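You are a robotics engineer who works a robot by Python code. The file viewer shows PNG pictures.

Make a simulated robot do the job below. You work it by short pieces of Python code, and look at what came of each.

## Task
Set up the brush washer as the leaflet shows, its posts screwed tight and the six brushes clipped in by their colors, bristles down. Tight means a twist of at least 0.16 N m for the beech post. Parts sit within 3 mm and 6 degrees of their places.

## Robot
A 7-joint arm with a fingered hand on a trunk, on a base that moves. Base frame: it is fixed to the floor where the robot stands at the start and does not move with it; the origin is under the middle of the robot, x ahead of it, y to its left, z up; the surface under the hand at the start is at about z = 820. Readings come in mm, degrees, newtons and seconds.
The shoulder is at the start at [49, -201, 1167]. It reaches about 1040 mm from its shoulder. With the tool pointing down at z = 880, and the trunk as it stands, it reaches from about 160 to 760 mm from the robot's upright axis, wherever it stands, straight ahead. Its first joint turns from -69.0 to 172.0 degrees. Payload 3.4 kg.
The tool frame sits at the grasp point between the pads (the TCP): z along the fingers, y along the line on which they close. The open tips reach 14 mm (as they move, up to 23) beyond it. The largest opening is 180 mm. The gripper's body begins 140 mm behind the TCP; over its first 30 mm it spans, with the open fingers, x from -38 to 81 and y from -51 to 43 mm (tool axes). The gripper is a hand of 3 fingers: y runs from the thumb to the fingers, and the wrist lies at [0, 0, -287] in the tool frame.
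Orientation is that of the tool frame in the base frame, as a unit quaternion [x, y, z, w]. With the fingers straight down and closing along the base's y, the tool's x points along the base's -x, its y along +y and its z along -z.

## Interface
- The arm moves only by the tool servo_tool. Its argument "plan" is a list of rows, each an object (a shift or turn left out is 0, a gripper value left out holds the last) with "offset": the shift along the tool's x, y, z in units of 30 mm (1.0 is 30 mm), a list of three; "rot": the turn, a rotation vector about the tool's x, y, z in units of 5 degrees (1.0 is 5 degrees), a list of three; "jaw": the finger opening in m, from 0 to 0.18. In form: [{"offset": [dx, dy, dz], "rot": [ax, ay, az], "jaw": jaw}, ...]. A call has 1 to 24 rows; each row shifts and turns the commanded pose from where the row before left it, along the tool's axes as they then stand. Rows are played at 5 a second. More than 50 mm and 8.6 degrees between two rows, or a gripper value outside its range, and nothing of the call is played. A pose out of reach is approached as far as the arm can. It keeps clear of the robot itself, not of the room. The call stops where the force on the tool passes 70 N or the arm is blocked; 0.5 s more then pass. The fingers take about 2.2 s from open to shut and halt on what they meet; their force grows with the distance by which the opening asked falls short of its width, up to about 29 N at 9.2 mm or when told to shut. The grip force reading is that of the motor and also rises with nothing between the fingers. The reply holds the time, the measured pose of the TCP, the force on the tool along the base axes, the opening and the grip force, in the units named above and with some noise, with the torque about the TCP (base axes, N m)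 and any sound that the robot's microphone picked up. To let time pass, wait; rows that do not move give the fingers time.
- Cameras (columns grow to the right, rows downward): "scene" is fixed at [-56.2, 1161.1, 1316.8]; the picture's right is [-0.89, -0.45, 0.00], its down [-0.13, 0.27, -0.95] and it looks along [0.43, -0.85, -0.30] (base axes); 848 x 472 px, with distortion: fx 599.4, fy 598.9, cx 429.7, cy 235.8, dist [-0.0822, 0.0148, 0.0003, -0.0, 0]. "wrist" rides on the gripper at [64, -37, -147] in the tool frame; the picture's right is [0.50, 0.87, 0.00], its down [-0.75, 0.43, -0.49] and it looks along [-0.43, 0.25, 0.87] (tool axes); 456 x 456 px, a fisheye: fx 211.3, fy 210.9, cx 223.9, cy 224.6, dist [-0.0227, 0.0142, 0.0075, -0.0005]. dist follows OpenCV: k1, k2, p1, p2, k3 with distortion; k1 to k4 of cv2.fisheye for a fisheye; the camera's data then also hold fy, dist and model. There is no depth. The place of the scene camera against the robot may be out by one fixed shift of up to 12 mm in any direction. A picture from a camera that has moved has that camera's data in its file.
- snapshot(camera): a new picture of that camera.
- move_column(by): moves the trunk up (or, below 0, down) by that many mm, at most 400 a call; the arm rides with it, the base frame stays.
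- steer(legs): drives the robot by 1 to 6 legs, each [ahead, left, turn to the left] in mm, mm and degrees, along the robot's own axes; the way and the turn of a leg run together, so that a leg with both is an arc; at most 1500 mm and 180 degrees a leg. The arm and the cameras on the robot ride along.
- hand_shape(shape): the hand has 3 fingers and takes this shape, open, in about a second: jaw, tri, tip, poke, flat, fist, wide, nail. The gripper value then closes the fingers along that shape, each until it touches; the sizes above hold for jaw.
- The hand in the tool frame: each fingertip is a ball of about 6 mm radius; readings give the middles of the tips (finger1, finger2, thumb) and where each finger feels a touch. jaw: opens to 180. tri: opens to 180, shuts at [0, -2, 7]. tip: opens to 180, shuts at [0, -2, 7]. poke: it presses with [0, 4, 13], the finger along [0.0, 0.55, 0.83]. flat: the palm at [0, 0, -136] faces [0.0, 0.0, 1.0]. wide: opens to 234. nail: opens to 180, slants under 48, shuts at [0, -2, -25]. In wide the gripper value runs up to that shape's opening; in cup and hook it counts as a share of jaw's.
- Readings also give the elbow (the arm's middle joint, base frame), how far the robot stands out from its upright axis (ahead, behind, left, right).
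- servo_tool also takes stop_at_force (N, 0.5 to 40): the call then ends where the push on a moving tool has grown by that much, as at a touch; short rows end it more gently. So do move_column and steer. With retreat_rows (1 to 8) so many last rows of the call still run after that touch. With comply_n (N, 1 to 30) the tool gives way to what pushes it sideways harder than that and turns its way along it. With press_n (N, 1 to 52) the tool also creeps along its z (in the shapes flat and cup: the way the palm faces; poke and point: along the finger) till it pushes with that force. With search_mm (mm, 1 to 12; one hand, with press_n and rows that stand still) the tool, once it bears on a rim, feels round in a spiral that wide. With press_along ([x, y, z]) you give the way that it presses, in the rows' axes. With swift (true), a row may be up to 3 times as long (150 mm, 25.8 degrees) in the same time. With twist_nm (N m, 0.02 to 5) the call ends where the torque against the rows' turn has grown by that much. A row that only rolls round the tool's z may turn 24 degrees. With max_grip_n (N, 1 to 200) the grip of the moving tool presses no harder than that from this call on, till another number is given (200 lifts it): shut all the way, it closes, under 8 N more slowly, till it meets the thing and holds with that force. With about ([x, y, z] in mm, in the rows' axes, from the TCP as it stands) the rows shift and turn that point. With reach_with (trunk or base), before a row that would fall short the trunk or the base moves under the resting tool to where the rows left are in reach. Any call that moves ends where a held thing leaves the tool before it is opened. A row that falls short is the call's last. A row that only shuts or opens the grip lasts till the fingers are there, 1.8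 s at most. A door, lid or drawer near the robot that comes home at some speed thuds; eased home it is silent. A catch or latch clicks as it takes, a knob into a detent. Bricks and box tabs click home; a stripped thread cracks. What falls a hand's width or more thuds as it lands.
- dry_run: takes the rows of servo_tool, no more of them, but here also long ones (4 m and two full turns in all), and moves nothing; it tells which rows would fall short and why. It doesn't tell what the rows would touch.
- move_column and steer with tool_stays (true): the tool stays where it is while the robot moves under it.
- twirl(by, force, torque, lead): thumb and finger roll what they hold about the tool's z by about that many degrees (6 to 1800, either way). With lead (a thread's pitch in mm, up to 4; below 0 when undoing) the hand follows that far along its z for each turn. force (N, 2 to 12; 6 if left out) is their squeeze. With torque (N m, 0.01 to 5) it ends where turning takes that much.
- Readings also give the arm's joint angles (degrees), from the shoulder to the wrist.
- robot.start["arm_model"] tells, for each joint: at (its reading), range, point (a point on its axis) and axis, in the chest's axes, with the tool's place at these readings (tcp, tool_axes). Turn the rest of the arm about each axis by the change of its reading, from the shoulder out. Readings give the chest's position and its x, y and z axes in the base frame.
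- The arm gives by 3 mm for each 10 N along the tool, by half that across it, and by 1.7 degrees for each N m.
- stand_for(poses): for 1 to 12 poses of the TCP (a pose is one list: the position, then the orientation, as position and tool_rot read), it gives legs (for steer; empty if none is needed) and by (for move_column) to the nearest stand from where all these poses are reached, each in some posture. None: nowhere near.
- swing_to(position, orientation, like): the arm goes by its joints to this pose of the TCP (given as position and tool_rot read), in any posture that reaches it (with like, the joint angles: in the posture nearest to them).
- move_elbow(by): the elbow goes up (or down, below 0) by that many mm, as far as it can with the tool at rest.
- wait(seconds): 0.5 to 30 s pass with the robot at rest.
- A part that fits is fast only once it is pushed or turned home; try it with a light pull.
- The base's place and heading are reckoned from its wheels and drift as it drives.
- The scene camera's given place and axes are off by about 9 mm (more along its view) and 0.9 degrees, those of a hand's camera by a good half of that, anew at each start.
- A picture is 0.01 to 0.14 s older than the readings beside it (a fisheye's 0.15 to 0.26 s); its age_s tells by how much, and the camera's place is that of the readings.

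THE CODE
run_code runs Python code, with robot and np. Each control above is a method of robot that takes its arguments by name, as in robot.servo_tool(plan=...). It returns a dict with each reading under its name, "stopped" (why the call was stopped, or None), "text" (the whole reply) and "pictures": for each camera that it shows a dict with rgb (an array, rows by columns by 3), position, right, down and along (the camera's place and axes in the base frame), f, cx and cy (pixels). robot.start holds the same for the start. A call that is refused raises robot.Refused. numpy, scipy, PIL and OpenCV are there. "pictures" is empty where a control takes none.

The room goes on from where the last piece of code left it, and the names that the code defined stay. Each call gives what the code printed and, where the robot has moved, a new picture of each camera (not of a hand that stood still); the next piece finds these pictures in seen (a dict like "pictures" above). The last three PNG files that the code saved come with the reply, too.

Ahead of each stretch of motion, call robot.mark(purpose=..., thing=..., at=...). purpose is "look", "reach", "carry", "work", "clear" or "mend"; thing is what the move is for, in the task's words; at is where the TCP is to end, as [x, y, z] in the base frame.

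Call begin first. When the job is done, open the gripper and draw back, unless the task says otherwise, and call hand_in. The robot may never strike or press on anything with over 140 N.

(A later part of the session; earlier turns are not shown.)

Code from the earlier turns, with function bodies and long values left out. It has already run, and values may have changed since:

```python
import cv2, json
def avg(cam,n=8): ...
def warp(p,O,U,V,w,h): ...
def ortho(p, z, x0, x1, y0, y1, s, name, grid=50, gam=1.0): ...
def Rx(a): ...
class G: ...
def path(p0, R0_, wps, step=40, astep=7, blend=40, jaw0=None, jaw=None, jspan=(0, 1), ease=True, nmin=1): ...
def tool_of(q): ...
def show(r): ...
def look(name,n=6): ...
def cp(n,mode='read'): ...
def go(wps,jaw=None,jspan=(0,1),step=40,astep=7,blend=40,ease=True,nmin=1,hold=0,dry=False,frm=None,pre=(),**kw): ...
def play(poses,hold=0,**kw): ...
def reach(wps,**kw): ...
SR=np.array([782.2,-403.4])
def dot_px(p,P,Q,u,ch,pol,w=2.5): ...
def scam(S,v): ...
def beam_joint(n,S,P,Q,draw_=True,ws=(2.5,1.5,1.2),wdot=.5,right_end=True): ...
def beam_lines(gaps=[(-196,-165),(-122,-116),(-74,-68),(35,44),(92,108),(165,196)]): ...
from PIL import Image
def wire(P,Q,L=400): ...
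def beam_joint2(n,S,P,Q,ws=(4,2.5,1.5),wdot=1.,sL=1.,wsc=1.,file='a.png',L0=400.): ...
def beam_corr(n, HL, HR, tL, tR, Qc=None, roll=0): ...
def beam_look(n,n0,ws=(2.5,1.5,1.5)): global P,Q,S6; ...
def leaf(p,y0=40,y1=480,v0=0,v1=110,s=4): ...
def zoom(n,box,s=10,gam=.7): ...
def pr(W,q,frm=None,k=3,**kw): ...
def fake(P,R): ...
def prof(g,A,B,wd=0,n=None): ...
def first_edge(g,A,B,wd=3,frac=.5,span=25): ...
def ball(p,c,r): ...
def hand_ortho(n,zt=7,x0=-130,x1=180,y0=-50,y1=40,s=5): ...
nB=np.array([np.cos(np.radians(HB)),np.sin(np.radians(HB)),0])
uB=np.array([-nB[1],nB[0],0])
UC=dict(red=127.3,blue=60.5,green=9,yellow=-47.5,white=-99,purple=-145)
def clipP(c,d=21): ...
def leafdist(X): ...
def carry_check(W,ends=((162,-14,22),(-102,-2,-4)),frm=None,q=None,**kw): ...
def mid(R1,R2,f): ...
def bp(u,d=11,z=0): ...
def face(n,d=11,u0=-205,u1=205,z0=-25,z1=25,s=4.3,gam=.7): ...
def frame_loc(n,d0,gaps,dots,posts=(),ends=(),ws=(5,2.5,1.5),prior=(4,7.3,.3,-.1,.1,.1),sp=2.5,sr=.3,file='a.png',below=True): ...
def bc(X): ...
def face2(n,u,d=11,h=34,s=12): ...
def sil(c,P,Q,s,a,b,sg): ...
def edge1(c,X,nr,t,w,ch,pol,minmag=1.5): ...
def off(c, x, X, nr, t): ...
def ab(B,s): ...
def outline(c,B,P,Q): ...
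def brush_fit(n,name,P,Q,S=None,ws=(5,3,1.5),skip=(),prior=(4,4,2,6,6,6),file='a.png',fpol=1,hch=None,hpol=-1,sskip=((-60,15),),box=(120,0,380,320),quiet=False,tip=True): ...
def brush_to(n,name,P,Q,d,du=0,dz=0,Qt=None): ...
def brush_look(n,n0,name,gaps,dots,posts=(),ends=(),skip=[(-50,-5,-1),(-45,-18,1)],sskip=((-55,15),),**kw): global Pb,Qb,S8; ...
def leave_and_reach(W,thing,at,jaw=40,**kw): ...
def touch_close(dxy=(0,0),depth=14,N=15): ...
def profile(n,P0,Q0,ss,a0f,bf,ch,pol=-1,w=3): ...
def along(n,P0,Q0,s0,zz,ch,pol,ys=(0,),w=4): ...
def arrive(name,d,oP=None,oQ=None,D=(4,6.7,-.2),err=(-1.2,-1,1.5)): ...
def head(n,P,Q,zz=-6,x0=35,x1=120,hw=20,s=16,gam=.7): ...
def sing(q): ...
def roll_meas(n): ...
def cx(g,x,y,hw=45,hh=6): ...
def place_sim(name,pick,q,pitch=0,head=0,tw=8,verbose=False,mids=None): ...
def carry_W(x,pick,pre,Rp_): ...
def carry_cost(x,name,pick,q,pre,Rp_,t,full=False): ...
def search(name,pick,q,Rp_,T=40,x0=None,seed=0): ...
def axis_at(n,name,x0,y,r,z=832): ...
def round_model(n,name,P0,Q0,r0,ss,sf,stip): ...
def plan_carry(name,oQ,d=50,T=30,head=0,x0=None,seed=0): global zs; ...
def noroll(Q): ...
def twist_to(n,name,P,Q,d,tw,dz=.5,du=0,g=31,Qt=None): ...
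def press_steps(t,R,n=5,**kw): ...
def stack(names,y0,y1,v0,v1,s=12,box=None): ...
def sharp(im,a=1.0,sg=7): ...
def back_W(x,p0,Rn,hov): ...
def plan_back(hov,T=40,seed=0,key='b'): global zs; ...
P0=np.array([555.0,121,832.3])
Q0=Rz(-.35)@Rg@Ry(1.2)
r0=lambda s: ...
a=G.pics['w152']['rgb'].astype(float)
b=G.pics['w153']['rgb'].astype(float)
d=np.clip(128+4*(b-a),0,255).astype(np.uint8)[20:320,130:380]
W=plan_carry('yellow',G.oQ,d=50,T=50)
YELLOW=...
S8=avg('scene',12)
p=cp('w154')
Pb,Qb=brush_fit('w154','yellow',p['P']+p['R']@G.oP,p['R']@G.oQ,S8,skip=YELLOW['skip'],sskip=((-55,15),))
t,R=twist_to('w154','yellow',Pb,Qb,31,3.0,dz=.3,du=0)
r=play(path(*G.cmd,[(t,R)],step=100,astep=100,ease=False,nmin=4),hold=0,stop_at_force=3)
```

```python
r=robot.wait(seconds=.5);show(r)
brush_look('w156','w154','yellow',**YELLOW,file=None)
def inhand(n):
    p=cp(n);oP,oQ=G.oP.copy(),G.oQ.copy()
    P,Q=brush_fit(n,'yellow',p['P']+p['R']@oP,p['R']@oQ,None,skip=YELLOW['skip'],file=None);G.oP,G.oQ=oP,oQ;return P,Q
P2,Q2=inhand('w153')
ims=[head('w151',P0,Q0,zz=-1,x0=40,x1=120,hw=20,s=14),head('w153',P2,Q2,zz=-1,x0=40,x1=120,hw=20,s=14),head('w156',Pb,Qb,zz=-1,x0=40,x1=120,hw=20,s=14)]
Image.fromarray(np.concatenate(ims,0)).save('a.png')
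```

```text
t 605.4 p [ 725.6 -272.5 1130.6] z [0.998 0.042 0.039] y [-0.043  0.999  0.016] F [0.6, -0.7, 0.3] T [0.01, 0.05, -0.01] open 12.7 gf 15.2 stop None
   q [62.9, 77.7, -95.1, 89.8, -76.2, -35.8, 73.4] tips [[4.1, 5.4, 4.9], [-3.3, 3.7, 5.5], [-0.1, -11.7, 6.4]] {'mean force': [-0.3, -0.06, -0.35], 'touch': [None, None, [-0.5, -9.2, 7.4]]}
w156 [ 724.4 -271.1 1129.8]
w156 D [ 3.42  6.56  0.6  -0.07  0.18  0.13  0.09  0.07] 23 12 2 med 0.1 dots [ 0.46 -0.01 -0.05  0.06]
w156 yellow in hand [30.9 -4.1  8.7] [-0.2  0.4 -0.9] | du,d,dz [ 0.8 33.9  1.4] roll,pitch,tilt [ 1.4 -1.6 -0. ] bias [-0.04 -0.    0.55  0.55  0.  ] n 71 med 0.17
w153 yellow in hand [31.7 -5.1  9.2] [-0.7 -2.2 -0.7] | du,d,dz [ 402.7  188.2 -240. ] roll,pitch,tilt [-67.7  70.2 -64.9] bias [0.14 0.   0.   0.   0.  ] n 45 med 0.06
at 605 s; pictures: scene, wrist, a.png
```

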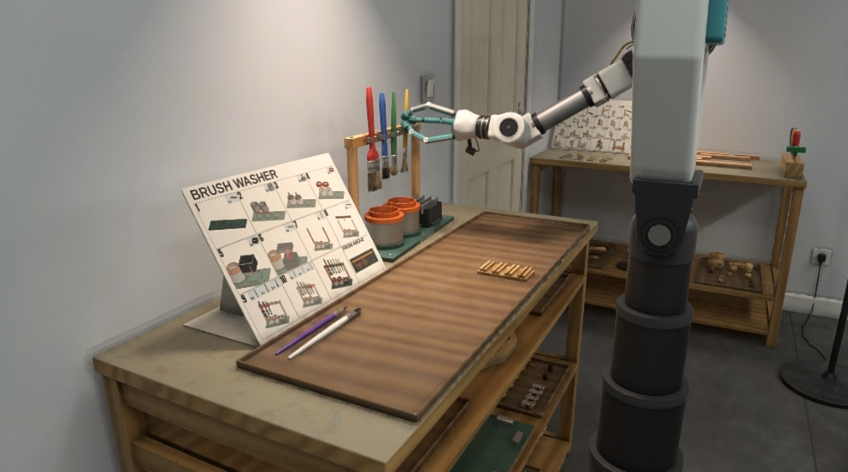

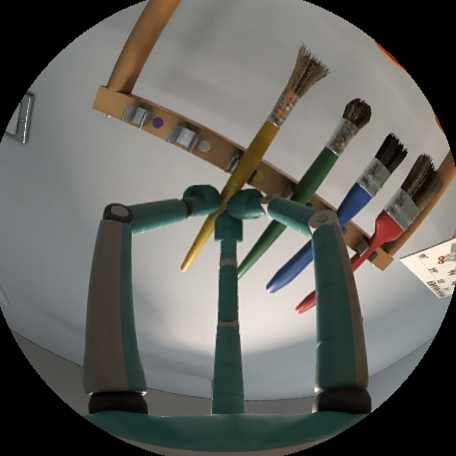

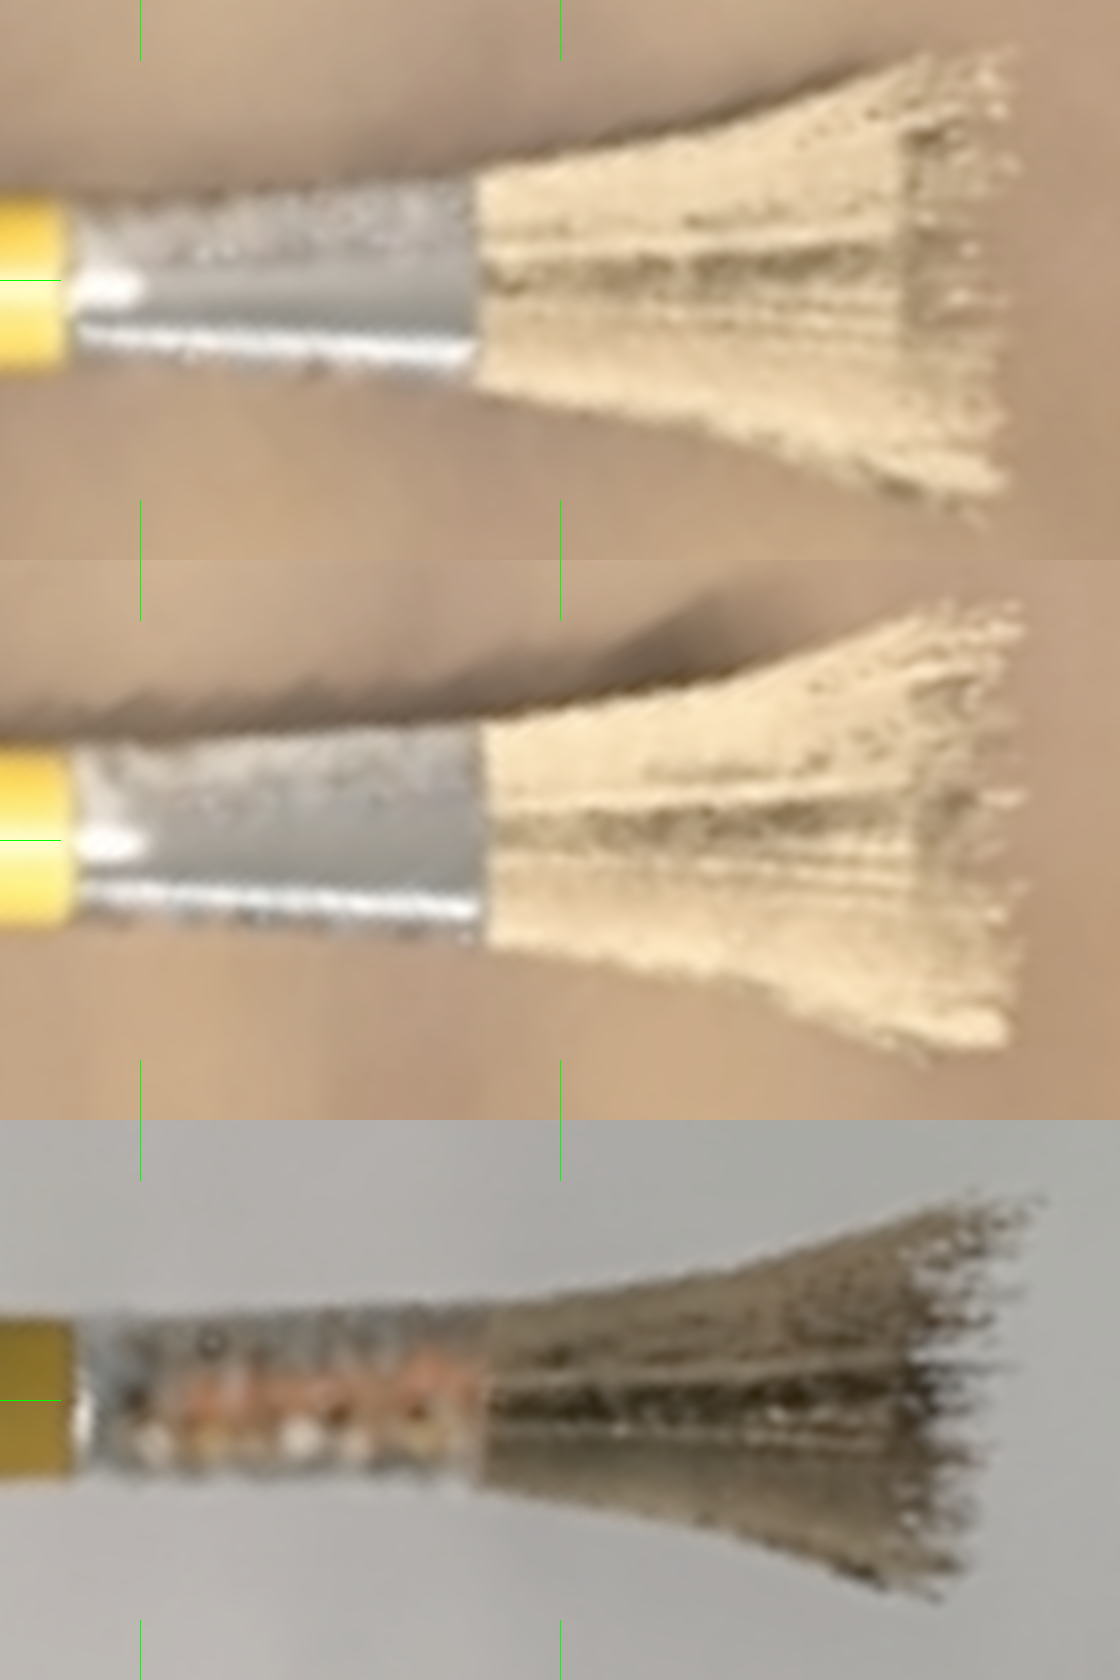

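```python
def fan_edges(n,P,Q,pol,xs=(78,82,86,90,94,98,102),s=14):
    im=warp(cp(n),P+Q@[70,-22,0],Q[:,0]/s,Q[:,1]/s,50*s,44*s).astype(np.float32).mean(2);o=[]
    for x in xs:
        c=int((x-70)*s);pr_=cv2.GaussianBlur(im[:,c-s:c+s].mean(1)[:,None],(0,0),3)[:,0];g=np.gradient(pr_)*pol;y=np.arange(len(g))/s-22
        w=np.interp(x,[75,90,105],[7.4,10,15]);e=[]
        for sg in(-1,1):
            m=abs(y-sg*w*.95)<2.8;k=np.where(m)[0][np.argmax(-sg*g[m])];e.append(y[k])
        o.append(e)
    return np.array(o)
for n,P,Q,pol in[('w151',P0,Q0,1),('w153',P2,Q2,1),('w156',Pb,Qb,-1)]:
    for ro in ([0] if pol>0 else [0,12,16,20,24]):
        e=fan_edges(n,P,Q@Rx(ro),pol);print(n,ro,(e[:,1]-e[:,0]).round(1),round((e[:,1]-e[:,0]).mean(),2),e.mean(1).round(1))
ims=[head('w151',P0,Q0,zz=0,x0=70,x1=120,hw=20,s=12),head('w153',P2,Q2,zz=0,x0=70,x1=120,hw=20,s=12)]+[head('w156',Pb,Qb@Rx(ro),zz=0,x0=70,x1=120,hw=20,s=12) for ro in(10,15,20,25)]
for im in ims:
    for x in (105,110,115): im[:,int((x-70)*12)]=(0,255,255)
Image.fromarray(np.concatenate([np.concatenate(ims[:2],1),np.concatenate(ims[2:4],1),np.concatenate(ims[4:],1)],0)).save('a.png')
```

```text
w151 0 [16.6 18.1 19.5 19.9 22.4 26.  27.4] 21.41 [ 0.2  0.2  0.2 -0.2 -0.   0.1 -0.6]
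w153 0 [16.4 17.9 19.4 20.4 21.9 25.9 28.8] 21.53 [-0.3 -0.3 -0.3 -0.5 -0.8 -0.2 -0. ]
w156 0 [14.2 15.6 16.9 18.4 20.2 22.5 25.1] 18.98 [0.1 0.1 0.2 0.2 0.4 0.5 0.7]
w156 12 [15.1 16.6 17.9 19.7 21.7 23.9 27.1] 20.29 [0.1 0.1 0.2 0.3 0.3 0.4 0.6]
w156 16 [15.6 17.1 18.4 20.3 22.3 24.8 28. ] 20.93 [0.1 0.1 0.2 0.3 0.2 0.3 0.6]
w156 20 [16.1 17.8 19.1 21.1 23.  25.9 28.9] 21.7 [0.1 0.2 0.1 0.3 0.2 0.2 0.6]
w156 24 [16.9 18.6 20.2 21.9 23.9 27.2 30.1] 22.69 [0.1 0.2 0.1 0.3 0.2 0.2 0.1]
at 605 s; pictures: a.png
```

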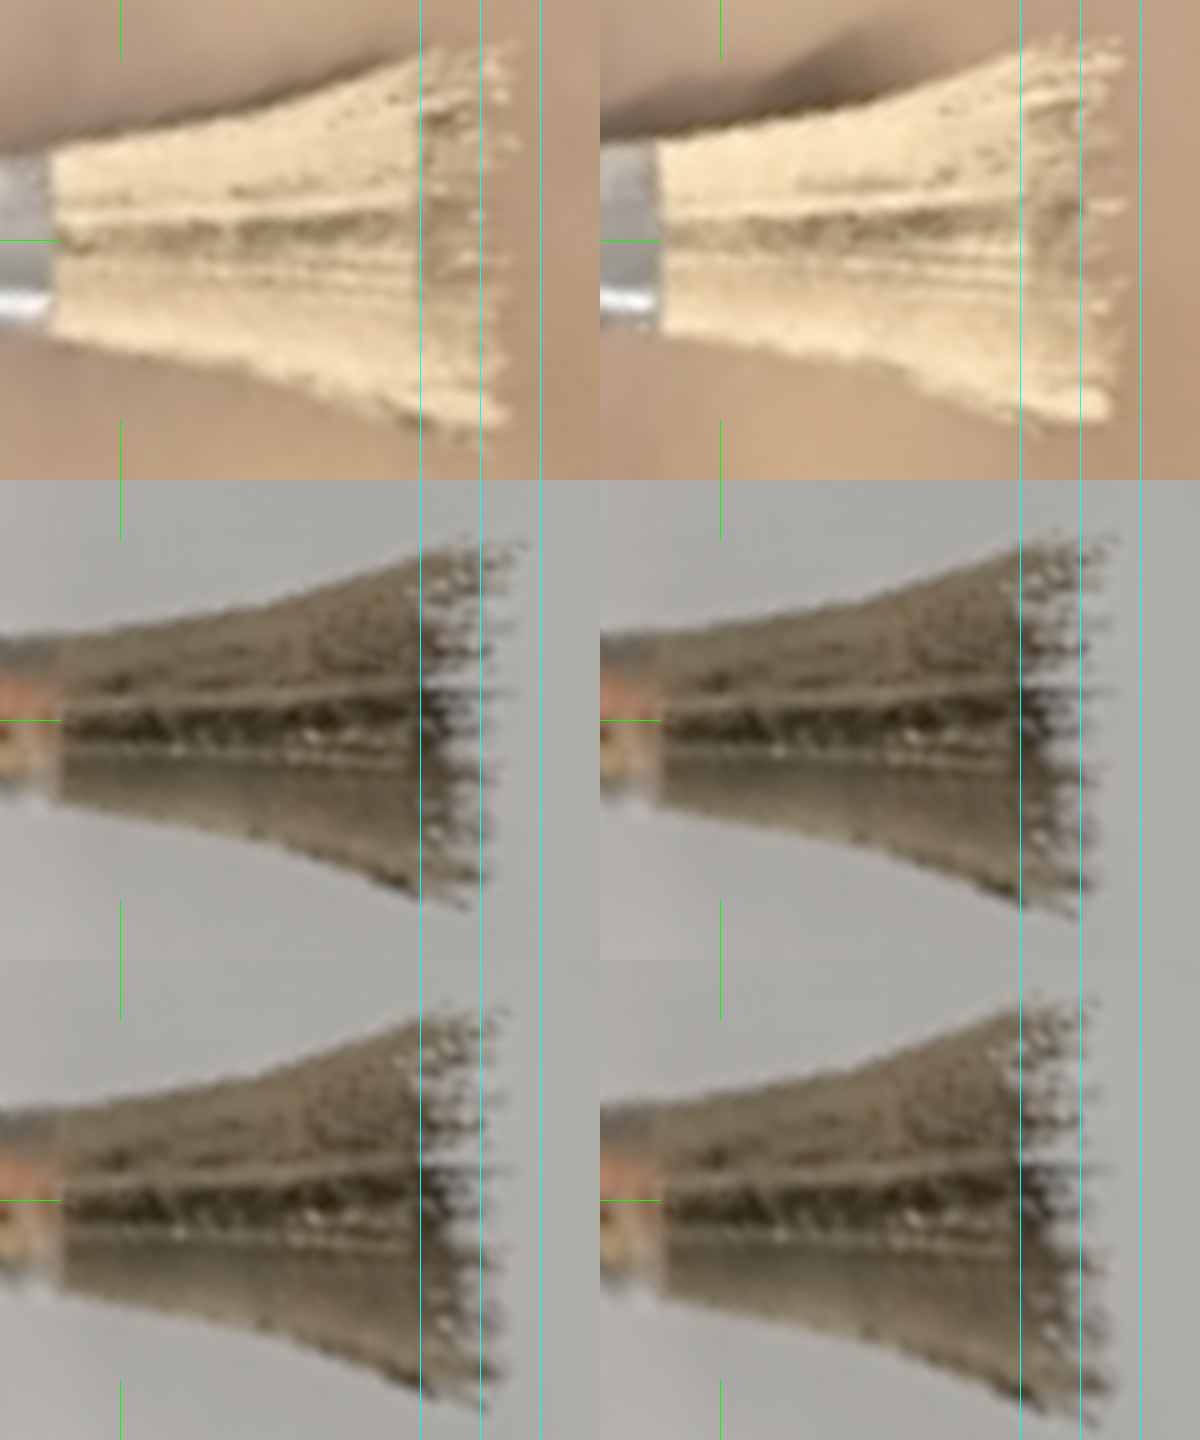

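```python
Qb=Qb@Rx(17);G.oQ=G.oQ@Rx(17)
t,R=twist_to('w156','yellow',Pb,Qb,32,3.0,dz=.4,du=0)
print(t,R[:,2],G.cmd[0]);zs=G.last['chest position'][2]
pr([(t,R),(t+nB*12,R)],np.array(G.last['joint angles']),k=1,step=36,astep=5)
if reach([(t,R),(t+nB*12,R)]):
    robot.mark(purpose='mend',thing='yellow brush',at=[float(x) for x in t])
    r=go([(t,R)],step=10,astep=4.5,hold=2,stop_at_force=3)
    brush_look('w157','w156','yellow',**YELLOW)
```

```text
[ 732.70571027 -274.49212501 1125.93546993] [0.9303116  0.36137179 0.06269568] [ 730.4083803  -270.83082092 1127.20353171]
   [ 731. -271. 1127.] [ 64.  76. -95.  85. -86. -34.  85.]
   [ 731. -272. 1127.] [ 66.  76. -96.  81. -99. -33.  98.]
   [ 732. -273. 1126.] [  69.   76.  -98.   78. -111.  -34.  110.]
   [ 732. -274. 1126.] [  72.   75. -100.   74. -121.  -36.  121.]
   [ 736. -274. 1126.] [  74.   74. -101.   71. -127.  -39.  127.]
   [ 745. -274. 1126.] [  74.   72. -101.   69. -128.  -39.  128.]
   [ 745. -274. 1126.] [  74.   72. -101.   69. -128.  -39.  128.]
6 err 0.19 margin [96. 69. 46. 54. 36. 76. 44.] max step [ 3.  1.  2.  5. 13.  3. 13.]
t 607.1 p [ 725.8 -275.5 1128.1] z [0.934 0.353 0.058] y [-0.354  0.935  0.004] F [0.5, -0.7, -0.8] T [-0.01, 0.02, 0.04] open 12.7 gf 15.0 stop None
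   q [73.6, 76.7, -99.6, 75.5, -126.9, -36.5, 125.0] tips [[4.1, 5.4, 4.9], [-3.3, 3.7, 5.5], [-0.1, -11.7, 6.4]] {'mean force': [0.16, 0.0, -0.55], 'touch': [None, None, [0.4, -8.4, 7.3]]}
   err [-6.9 -1.   2.2] [-0.28  0.17 -0.54]
w157 [ 726.6 -276.1 1128.6]
w157 D [ 3.15  6.33  0.13 -0.23  0.21  0.16  0.1   0.2 ] 19 9 2 med 0.1 dots [ 0.08 -0.03 -0.05  0.21]
w157 yellow in hand [31.2 -3.8  9.6] [16.8  0.2 -1.1] | du,d,dz [ 0.1 31.  -1. ] roll,pitch,tilt [ 0.1 -2.9 -0.1] bias [-0.01 -0.   -0.36  1.45  0.  ] n 71 med 0.1
at 607 s; pictures: scene, wrist, a.png
```

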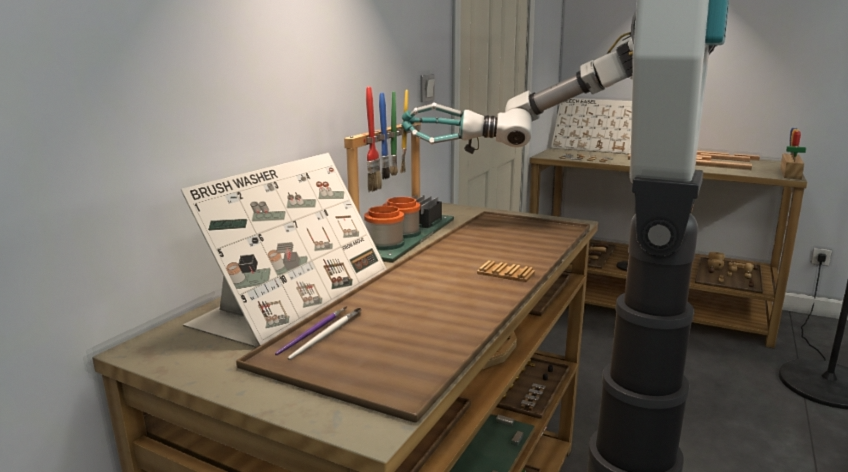

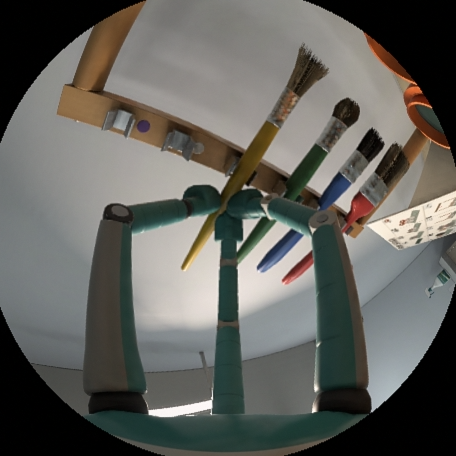

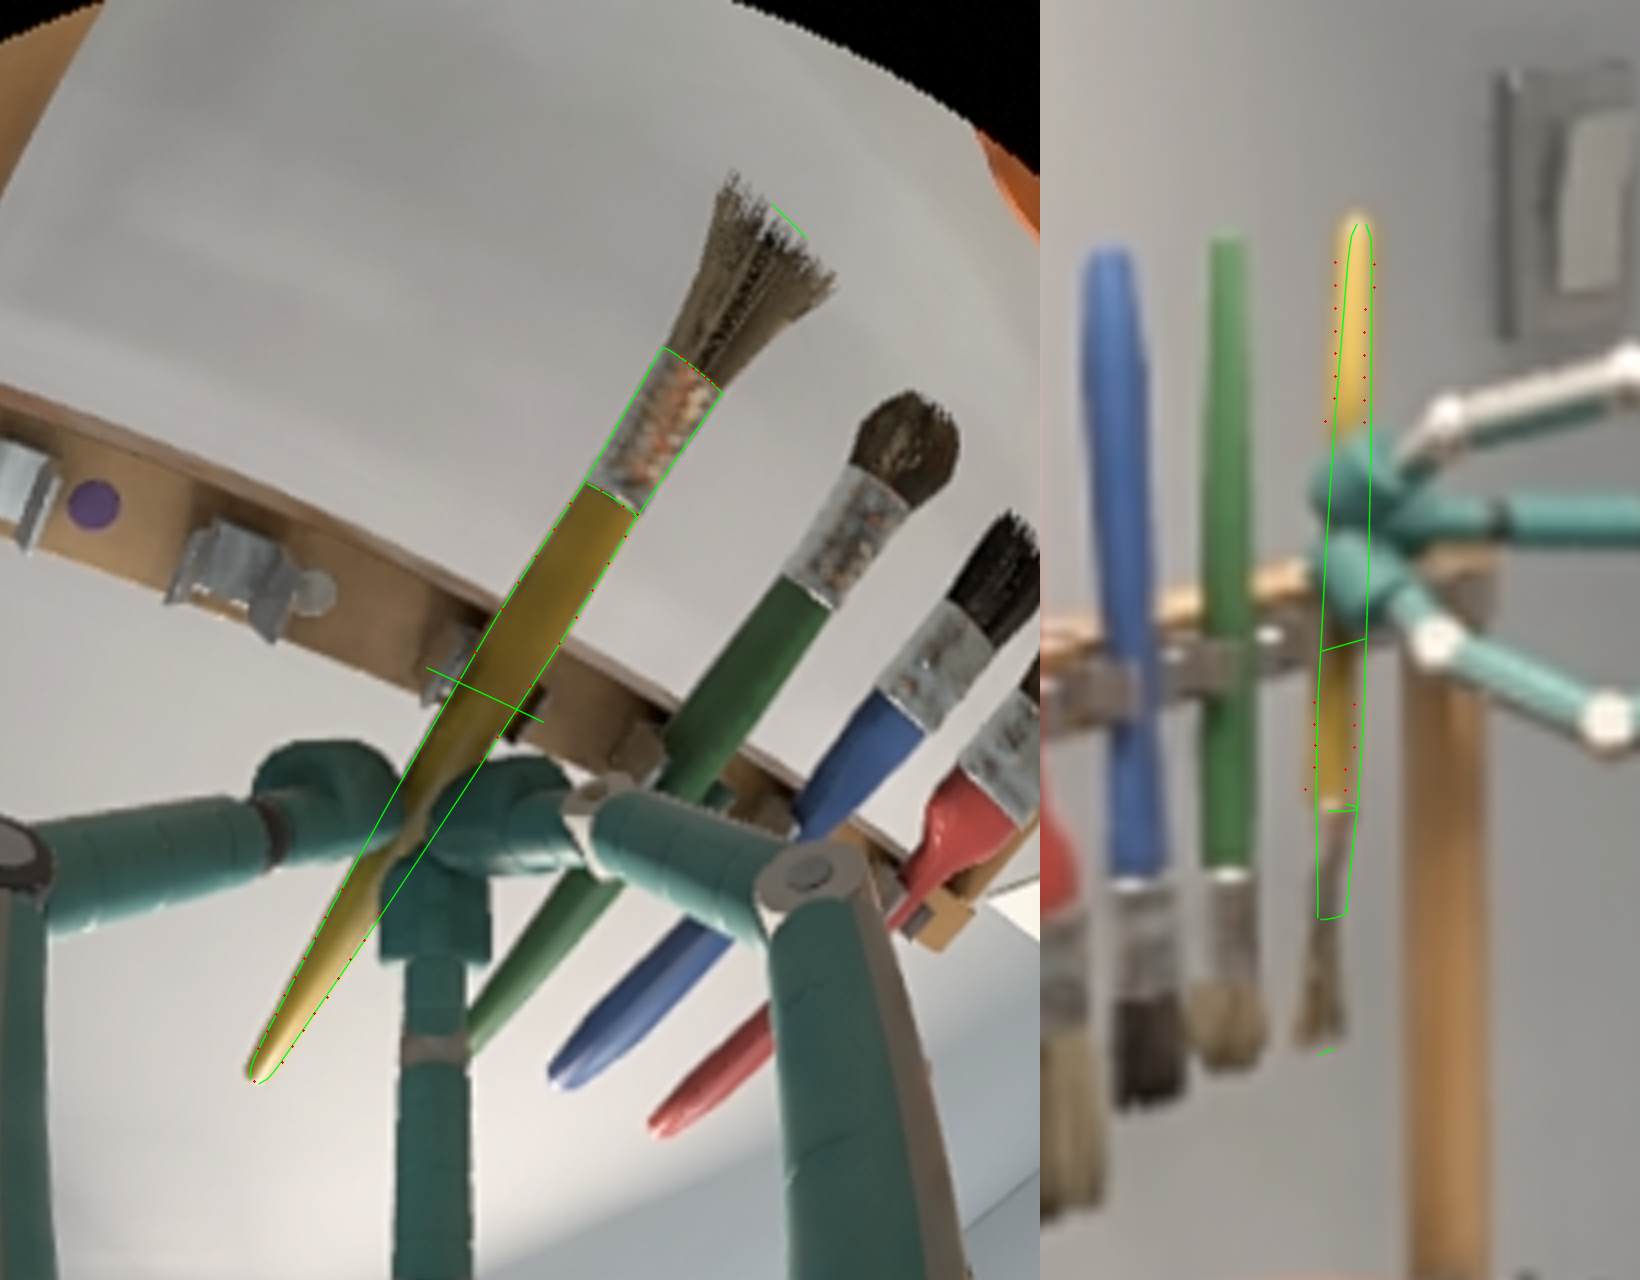

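```python
t0=G.cmd[0].copy();R=G.cmd[1];off_=np.array([0,0,1.2])-uB*.1
robot.mark(purpose='work',thing='yellow brush',at=[float(x) for x in t0+nB*11.5])
ps=[(t0+nB*s+off_*min(1,s/6),R,None) for s in (3,6,8,9.5,10.6,11.5)]
r=play(ps,hold=2,stop_at_force=4)
brush_look('w158','w157','yellow',**YELLOW)
```

```text
t 608.7 p [ 732.6 -276.7 1130.6] z [0.934 0.353 0.057] y [-0.354  0.935  0.004] F [-2.2, -0.7, -0.4] T [-0.02, 0.01, -0.02] open 12.8 gf 14.5 stop stopped in row 5: the force on the tool changed by as much as was asked; the commanded pose now lies on the row's line, as far along as the tool got
   q [74.0, 75.8, -99.4, 74.5, -127.4, -35.9, 125.8] tips [[4.1, 5.4, 4.9], [-4.0, 4.5, 5.0], [-0.1, -11.7, 6.4]] {'touch': [None, None, [0.2, -7.9, 6.8]], 'heard': 'snap'}
   err [ 0.2 -2.1  3.5] [-0.3   0.25 -0.55]
w158 [ 733.1 -275.1 1129.7]
w158 D [ 3.77  6.82  0.51 -0.15  0.19  0.19  0.11  0.24] 21 8 2 med 0.11 dots [ 0.08 -0.36 -0.05  0.07]
w158 yellow in hand [31.3 -3.5  9.7] [17.2  0.1 -0.9] | du,d,dz [ 0.4 23.7  1.1] roll,pitch,tilt [ 0.5 -2.9  0.1] bias [0.02 0.   0.51 1.32 0.  ] n 70 med 0.1
at 609 s; pictures: scene, wrist, a.png
```

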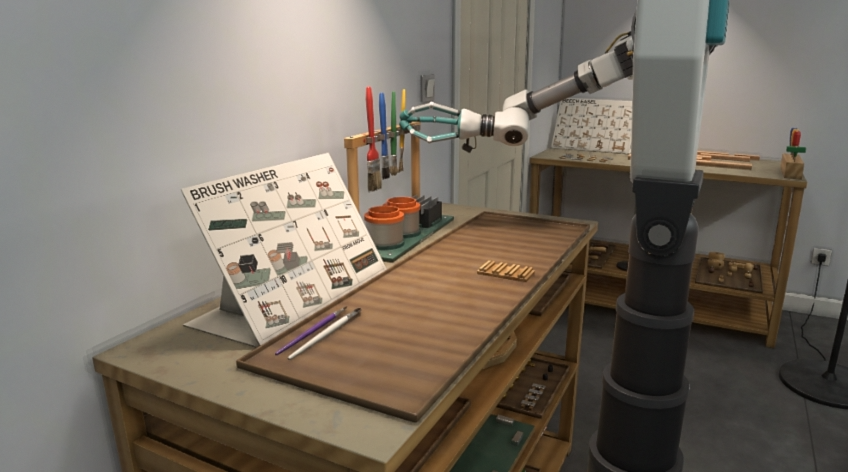

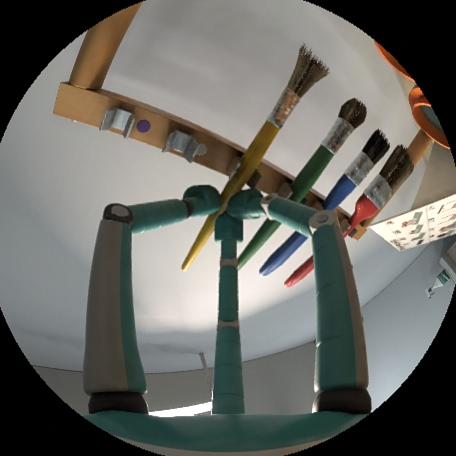

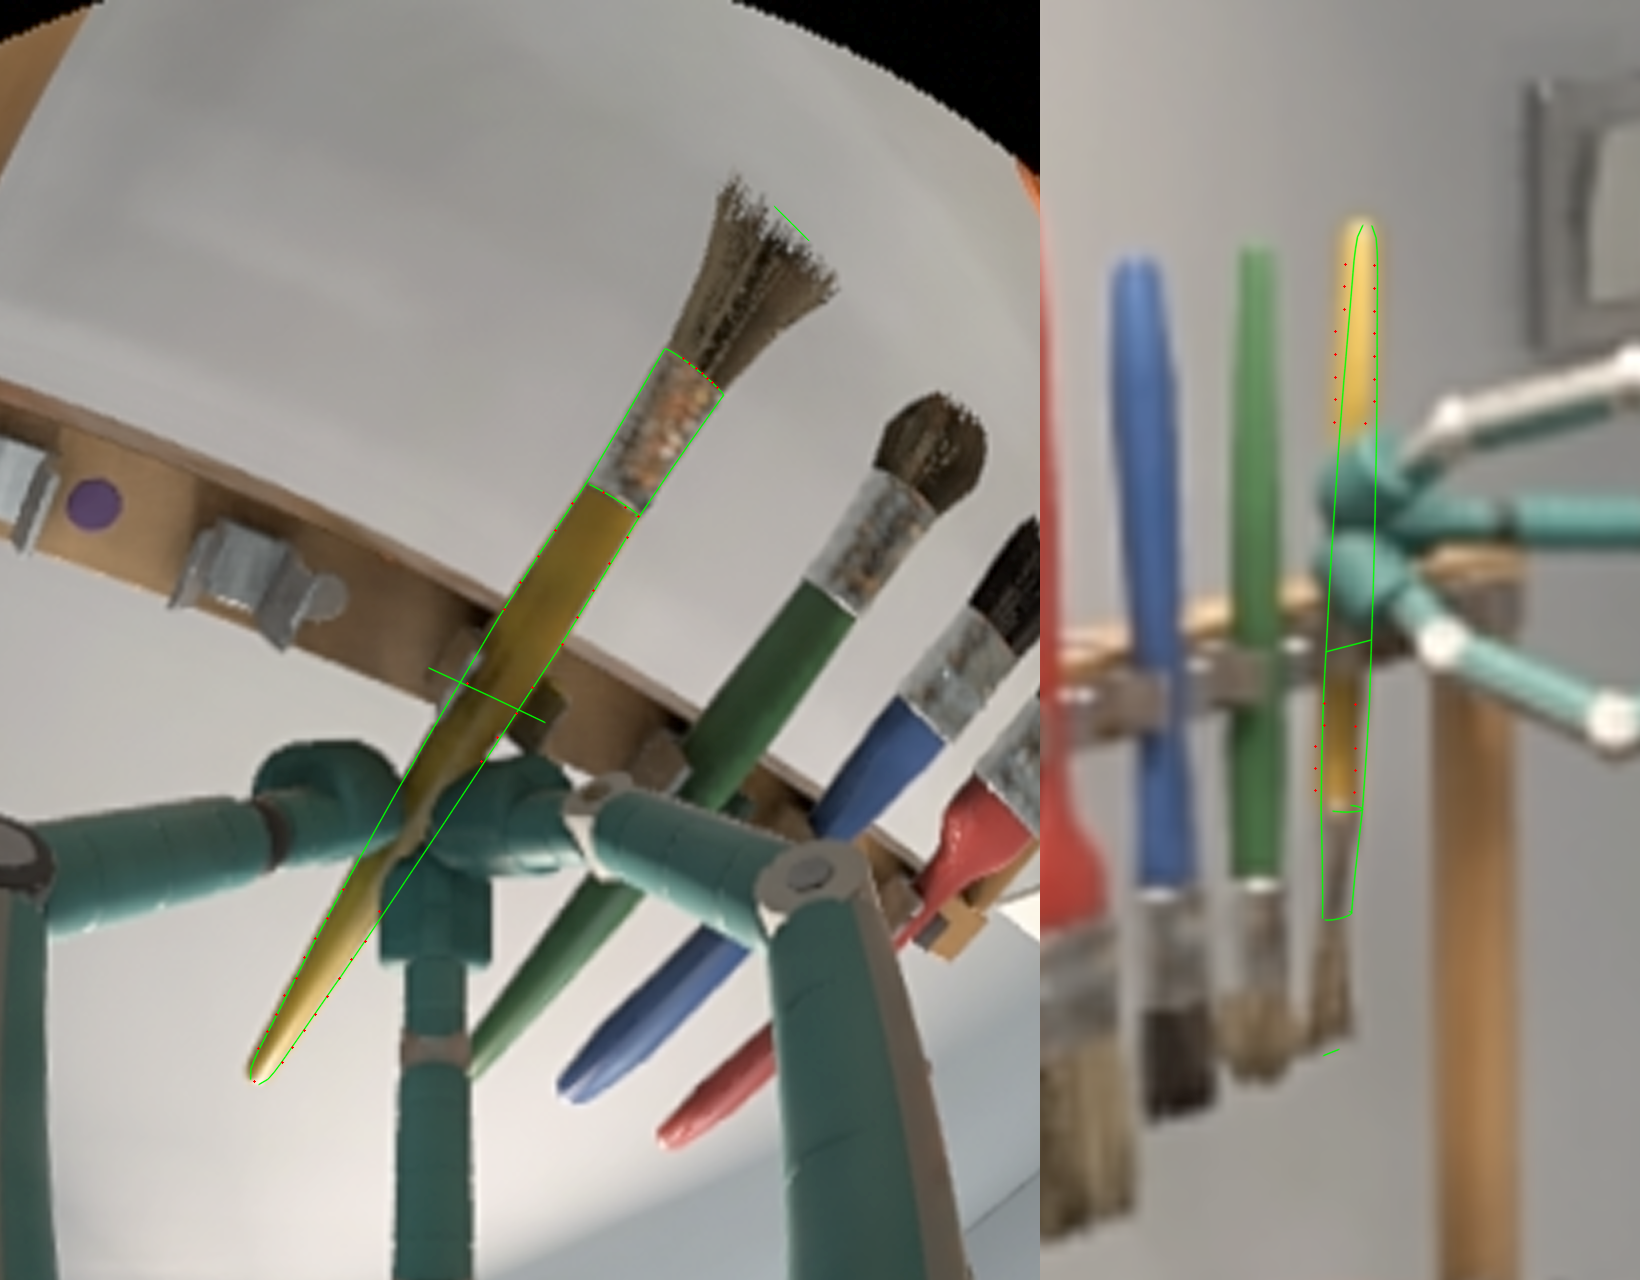

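```python
R=G.cmd[1];zt=R[:,2]*[1,1,0];t=G.cmd[0].copy()
robot.mark(purpose='clear',thing='yellow brush',at=[float(x) for x in t-zt*20+[0,0,4]])
r=play([(t,R,.019),(t-zt*.8,R,.024),(t-zt*4+[0,0,2],R,.026),(t-zt*11+[0,0,4],R,.027),(t-zt*20+[0,0,4],R,.028)],hold=2,stop_at_force=8)
look('w159',10);S8=avg('scene',12)
frame_loc('w159',G.D['w158'],YELLOW['gaps'],YELLOW['dots'],posts=YELLOW['posts'],ends=YELLOW['ends'],file=None)
Py,Qy=brush_fit('w159','yellow',Pb,Qb,S8,skip=[(-12,12)],sskip=((-55,15),))
```

```text
t 610.9 p [ 714.4 -280.4 1133.8] z [0.933 0.354 0.061] y [-0.355  0.935  0.005] F [0.7, -1.1, 0.2] T [0.01, 0.01, 0.0] open 27.3 gf 0.0 stop None
   q [73.7, 78.7, -99.5, 77.4, -127.5, -36.3, 125.3] tips [[18.6, 10.6, 6.7], [-17.8, 10.2, 7.6], [0.0, -20.3, 7.8]] {'mean force': [-0.05, 0.17, 0.04]}
   err [0.6 1.4 2.7] [-0.18  0.02 -0.45]
w159 [ 715.  -281.1 1133. ]
w159 D [ 4.08  6.37  0.26 -0.19  0.15  0.07  0.09  0.17] 21 10 2 med 0.15 dots [-0.   -0.36  0.04  0.05]
w159 yellow in hand [35.4 -5.  27.9] [17.5  0.  -0.9] | du,d,dz [ 0.1 23.8  1.2] roll,pitch,tilt [ 0.9 -3.2  0.1] bias [0.02 0.   0.39 1.6  0.  ] n 67 med 0.09
at 611 s; pictures: scene, wrist, a.png
```

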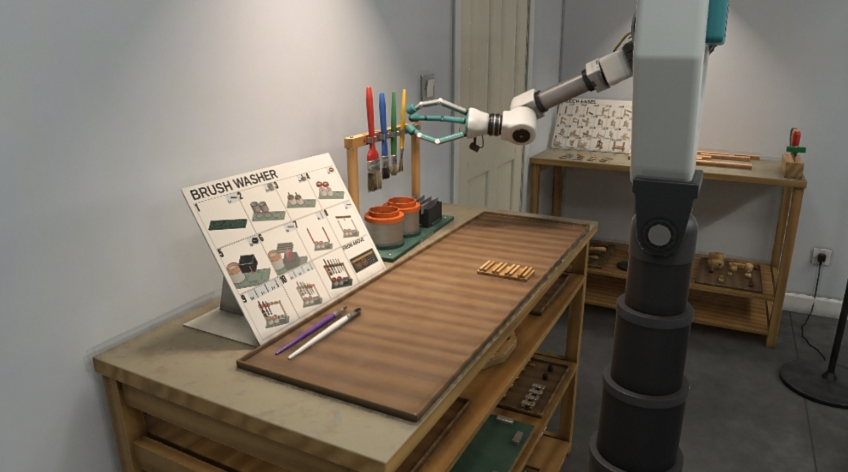

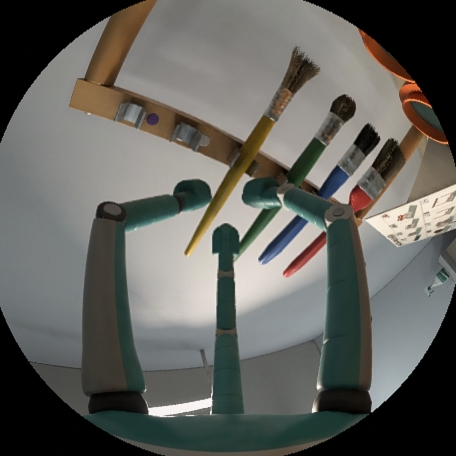

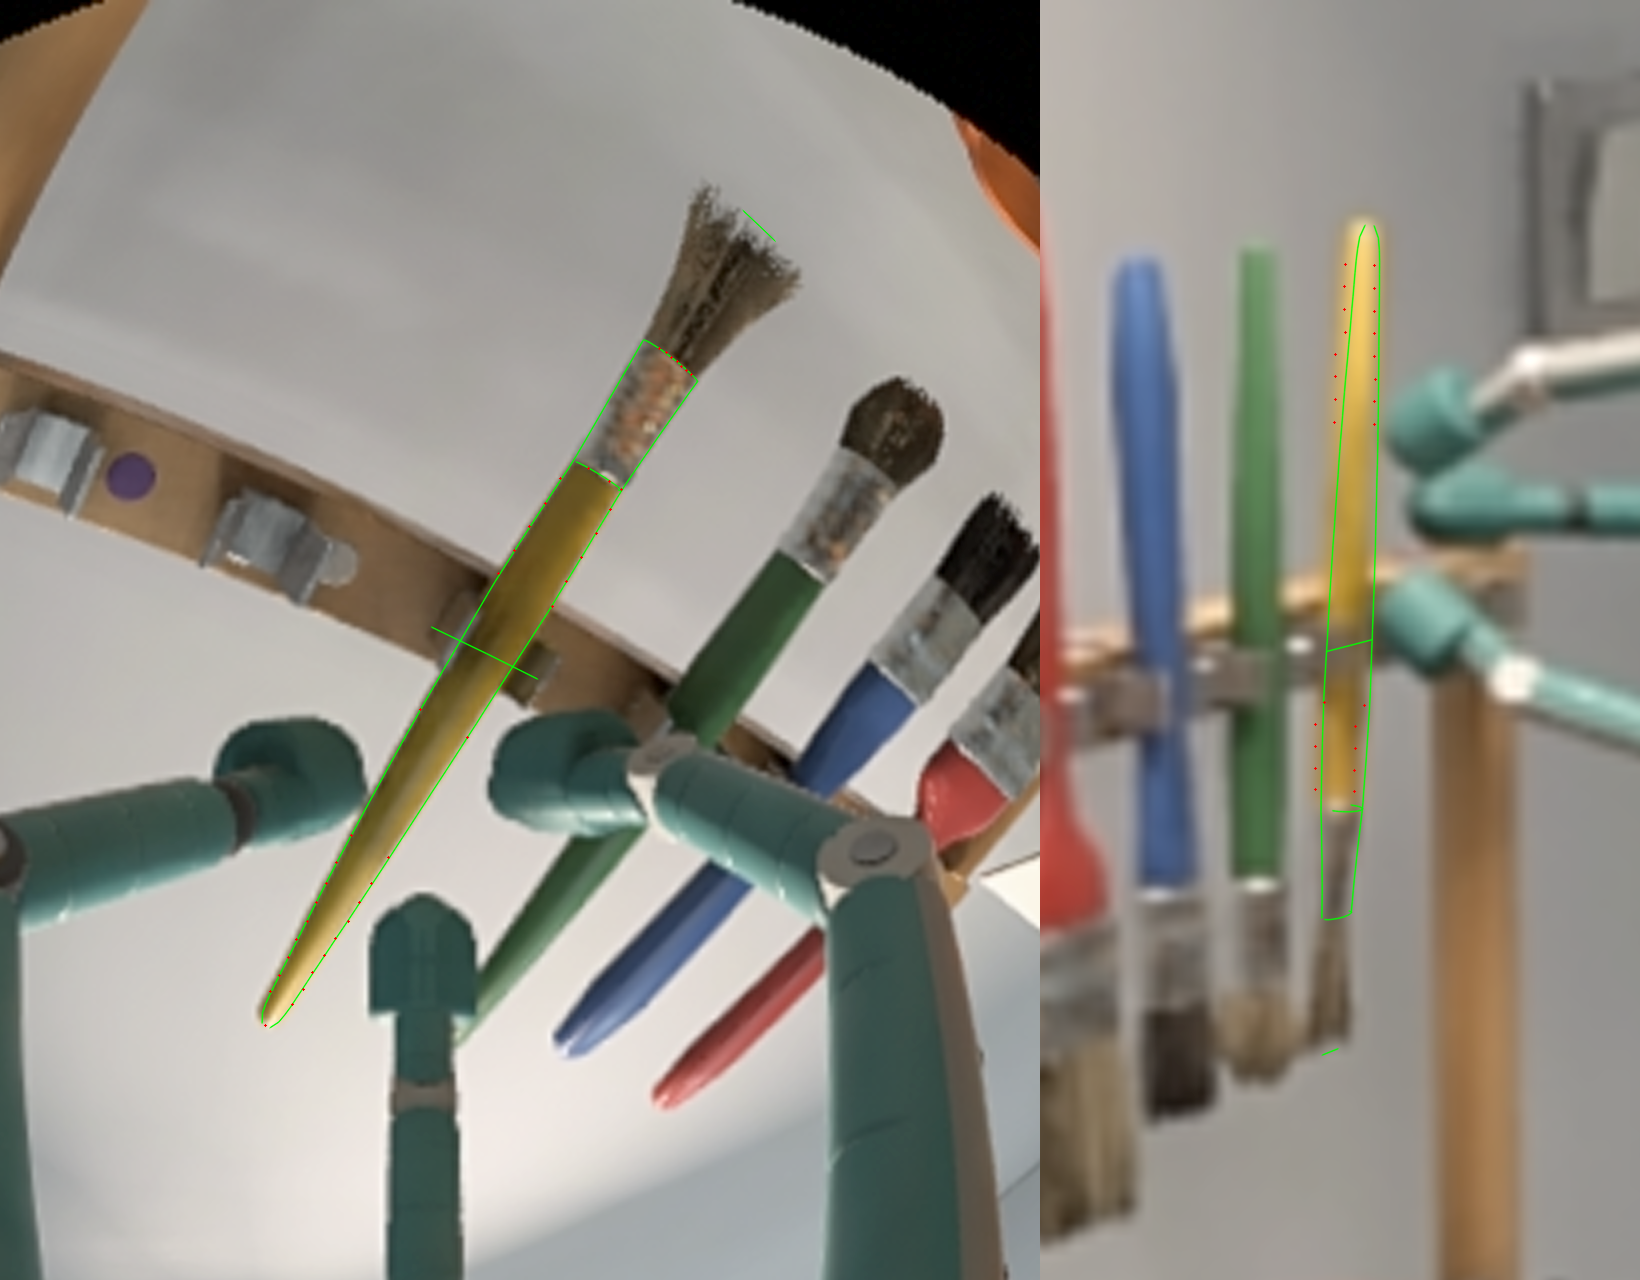

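```python
G.cmd=(G.cmd[0]+[6.5,1,0],G.cmd[1])
near=[(n,tool_of(q)[0].round()) for n,q in G.pics.items() if 'rgb' in q and 250<tool_of(q)[0][1]<480 and tool_of(q)[0][2]<900 and tool_of(q)[0][0]>400]
print(near)
ims=[]
for n in('w154','w156','w157','w159'):
    row=[]
    for d in(16,30):
        im=face(n,d=d,u0=-170,u1=-75,z0=-14,z1=14,s=8)
        for nm in('white','purple'): im[:,int((-75-UC[nm])*8)]=(0,255,0)
        row.append(im)
    ims.append(np.concatenate(row,1))
Image.fromarray(np.concatenate(ims,0)).save('a.png')
```

```text
[('w122', array([465., 412., 862.])), ('w123', array([461., 408., 850.])), ('w124', array([459., 407., 841.])), ('w125', array([460., 408., 870.])), ('w131', array([504., 401., 861.])), ('w132', array([505., 401., 842.])), ('w133', array([506., 400., 870.]))]
at 611 s; pictures: a.png
```

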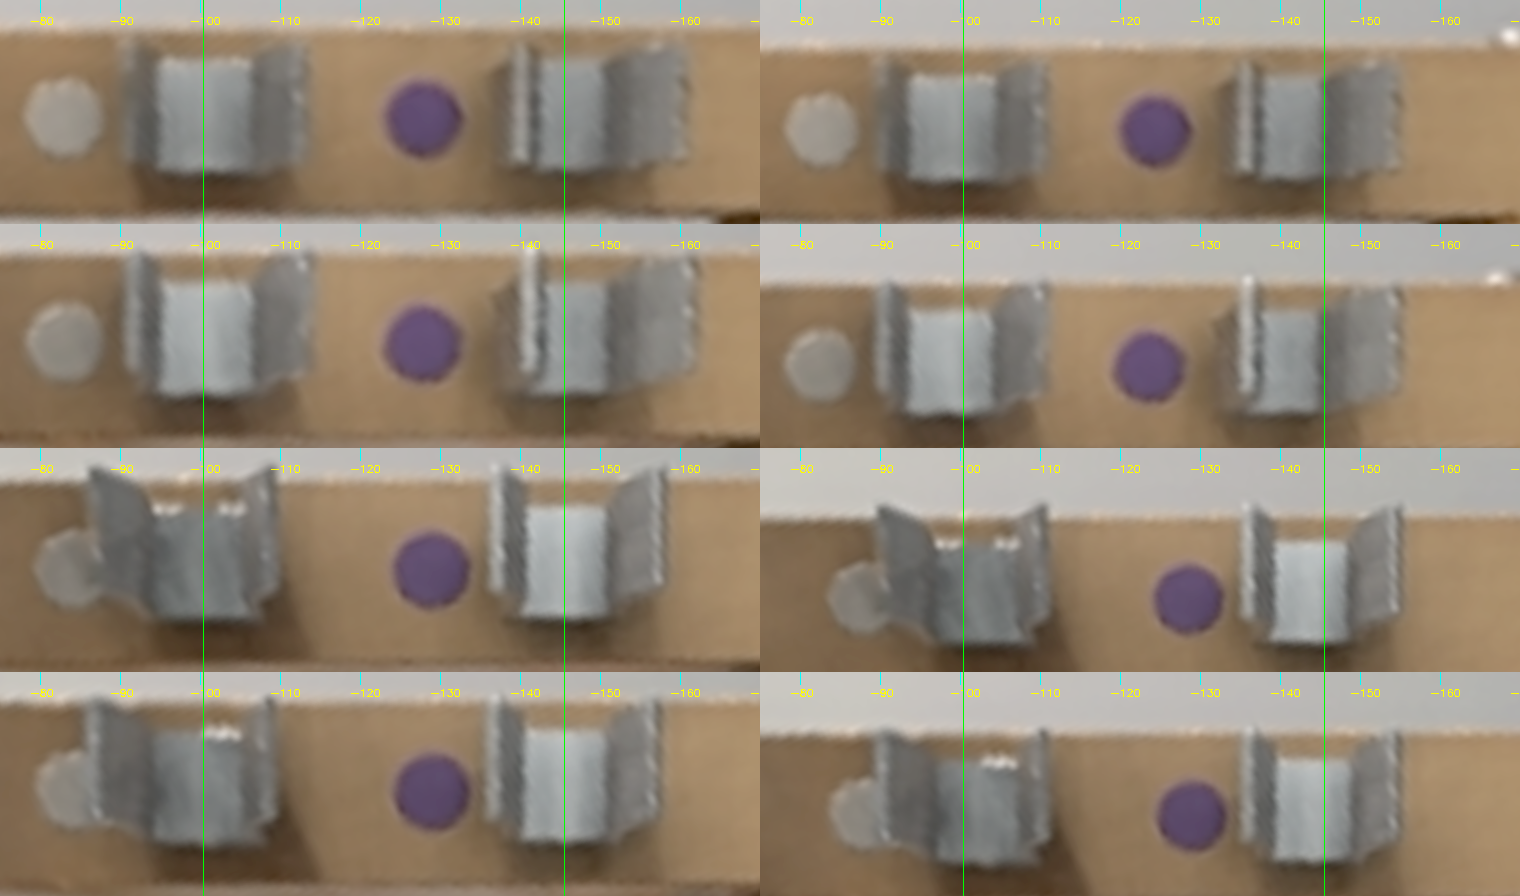

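```python
UC['purple']=-145.3;UC['white']=-100.3
ims=[ortho(cp(n),832,530,590,245,485,6.5,None,grid=10) for n in('w131','w132','w133')]
Image.fromarray(np.concatenate(ims,0)).save('a.png')
ims=[ortho(cp(n),832,532,584,252,318,15,None,grid=100,gam=.7) for n in('w131','w132')]
Image.fromarray(np.concatenate(ims,0)).save('b.png')
```

```text
at 611 s; pictures: a.png, b.png
```

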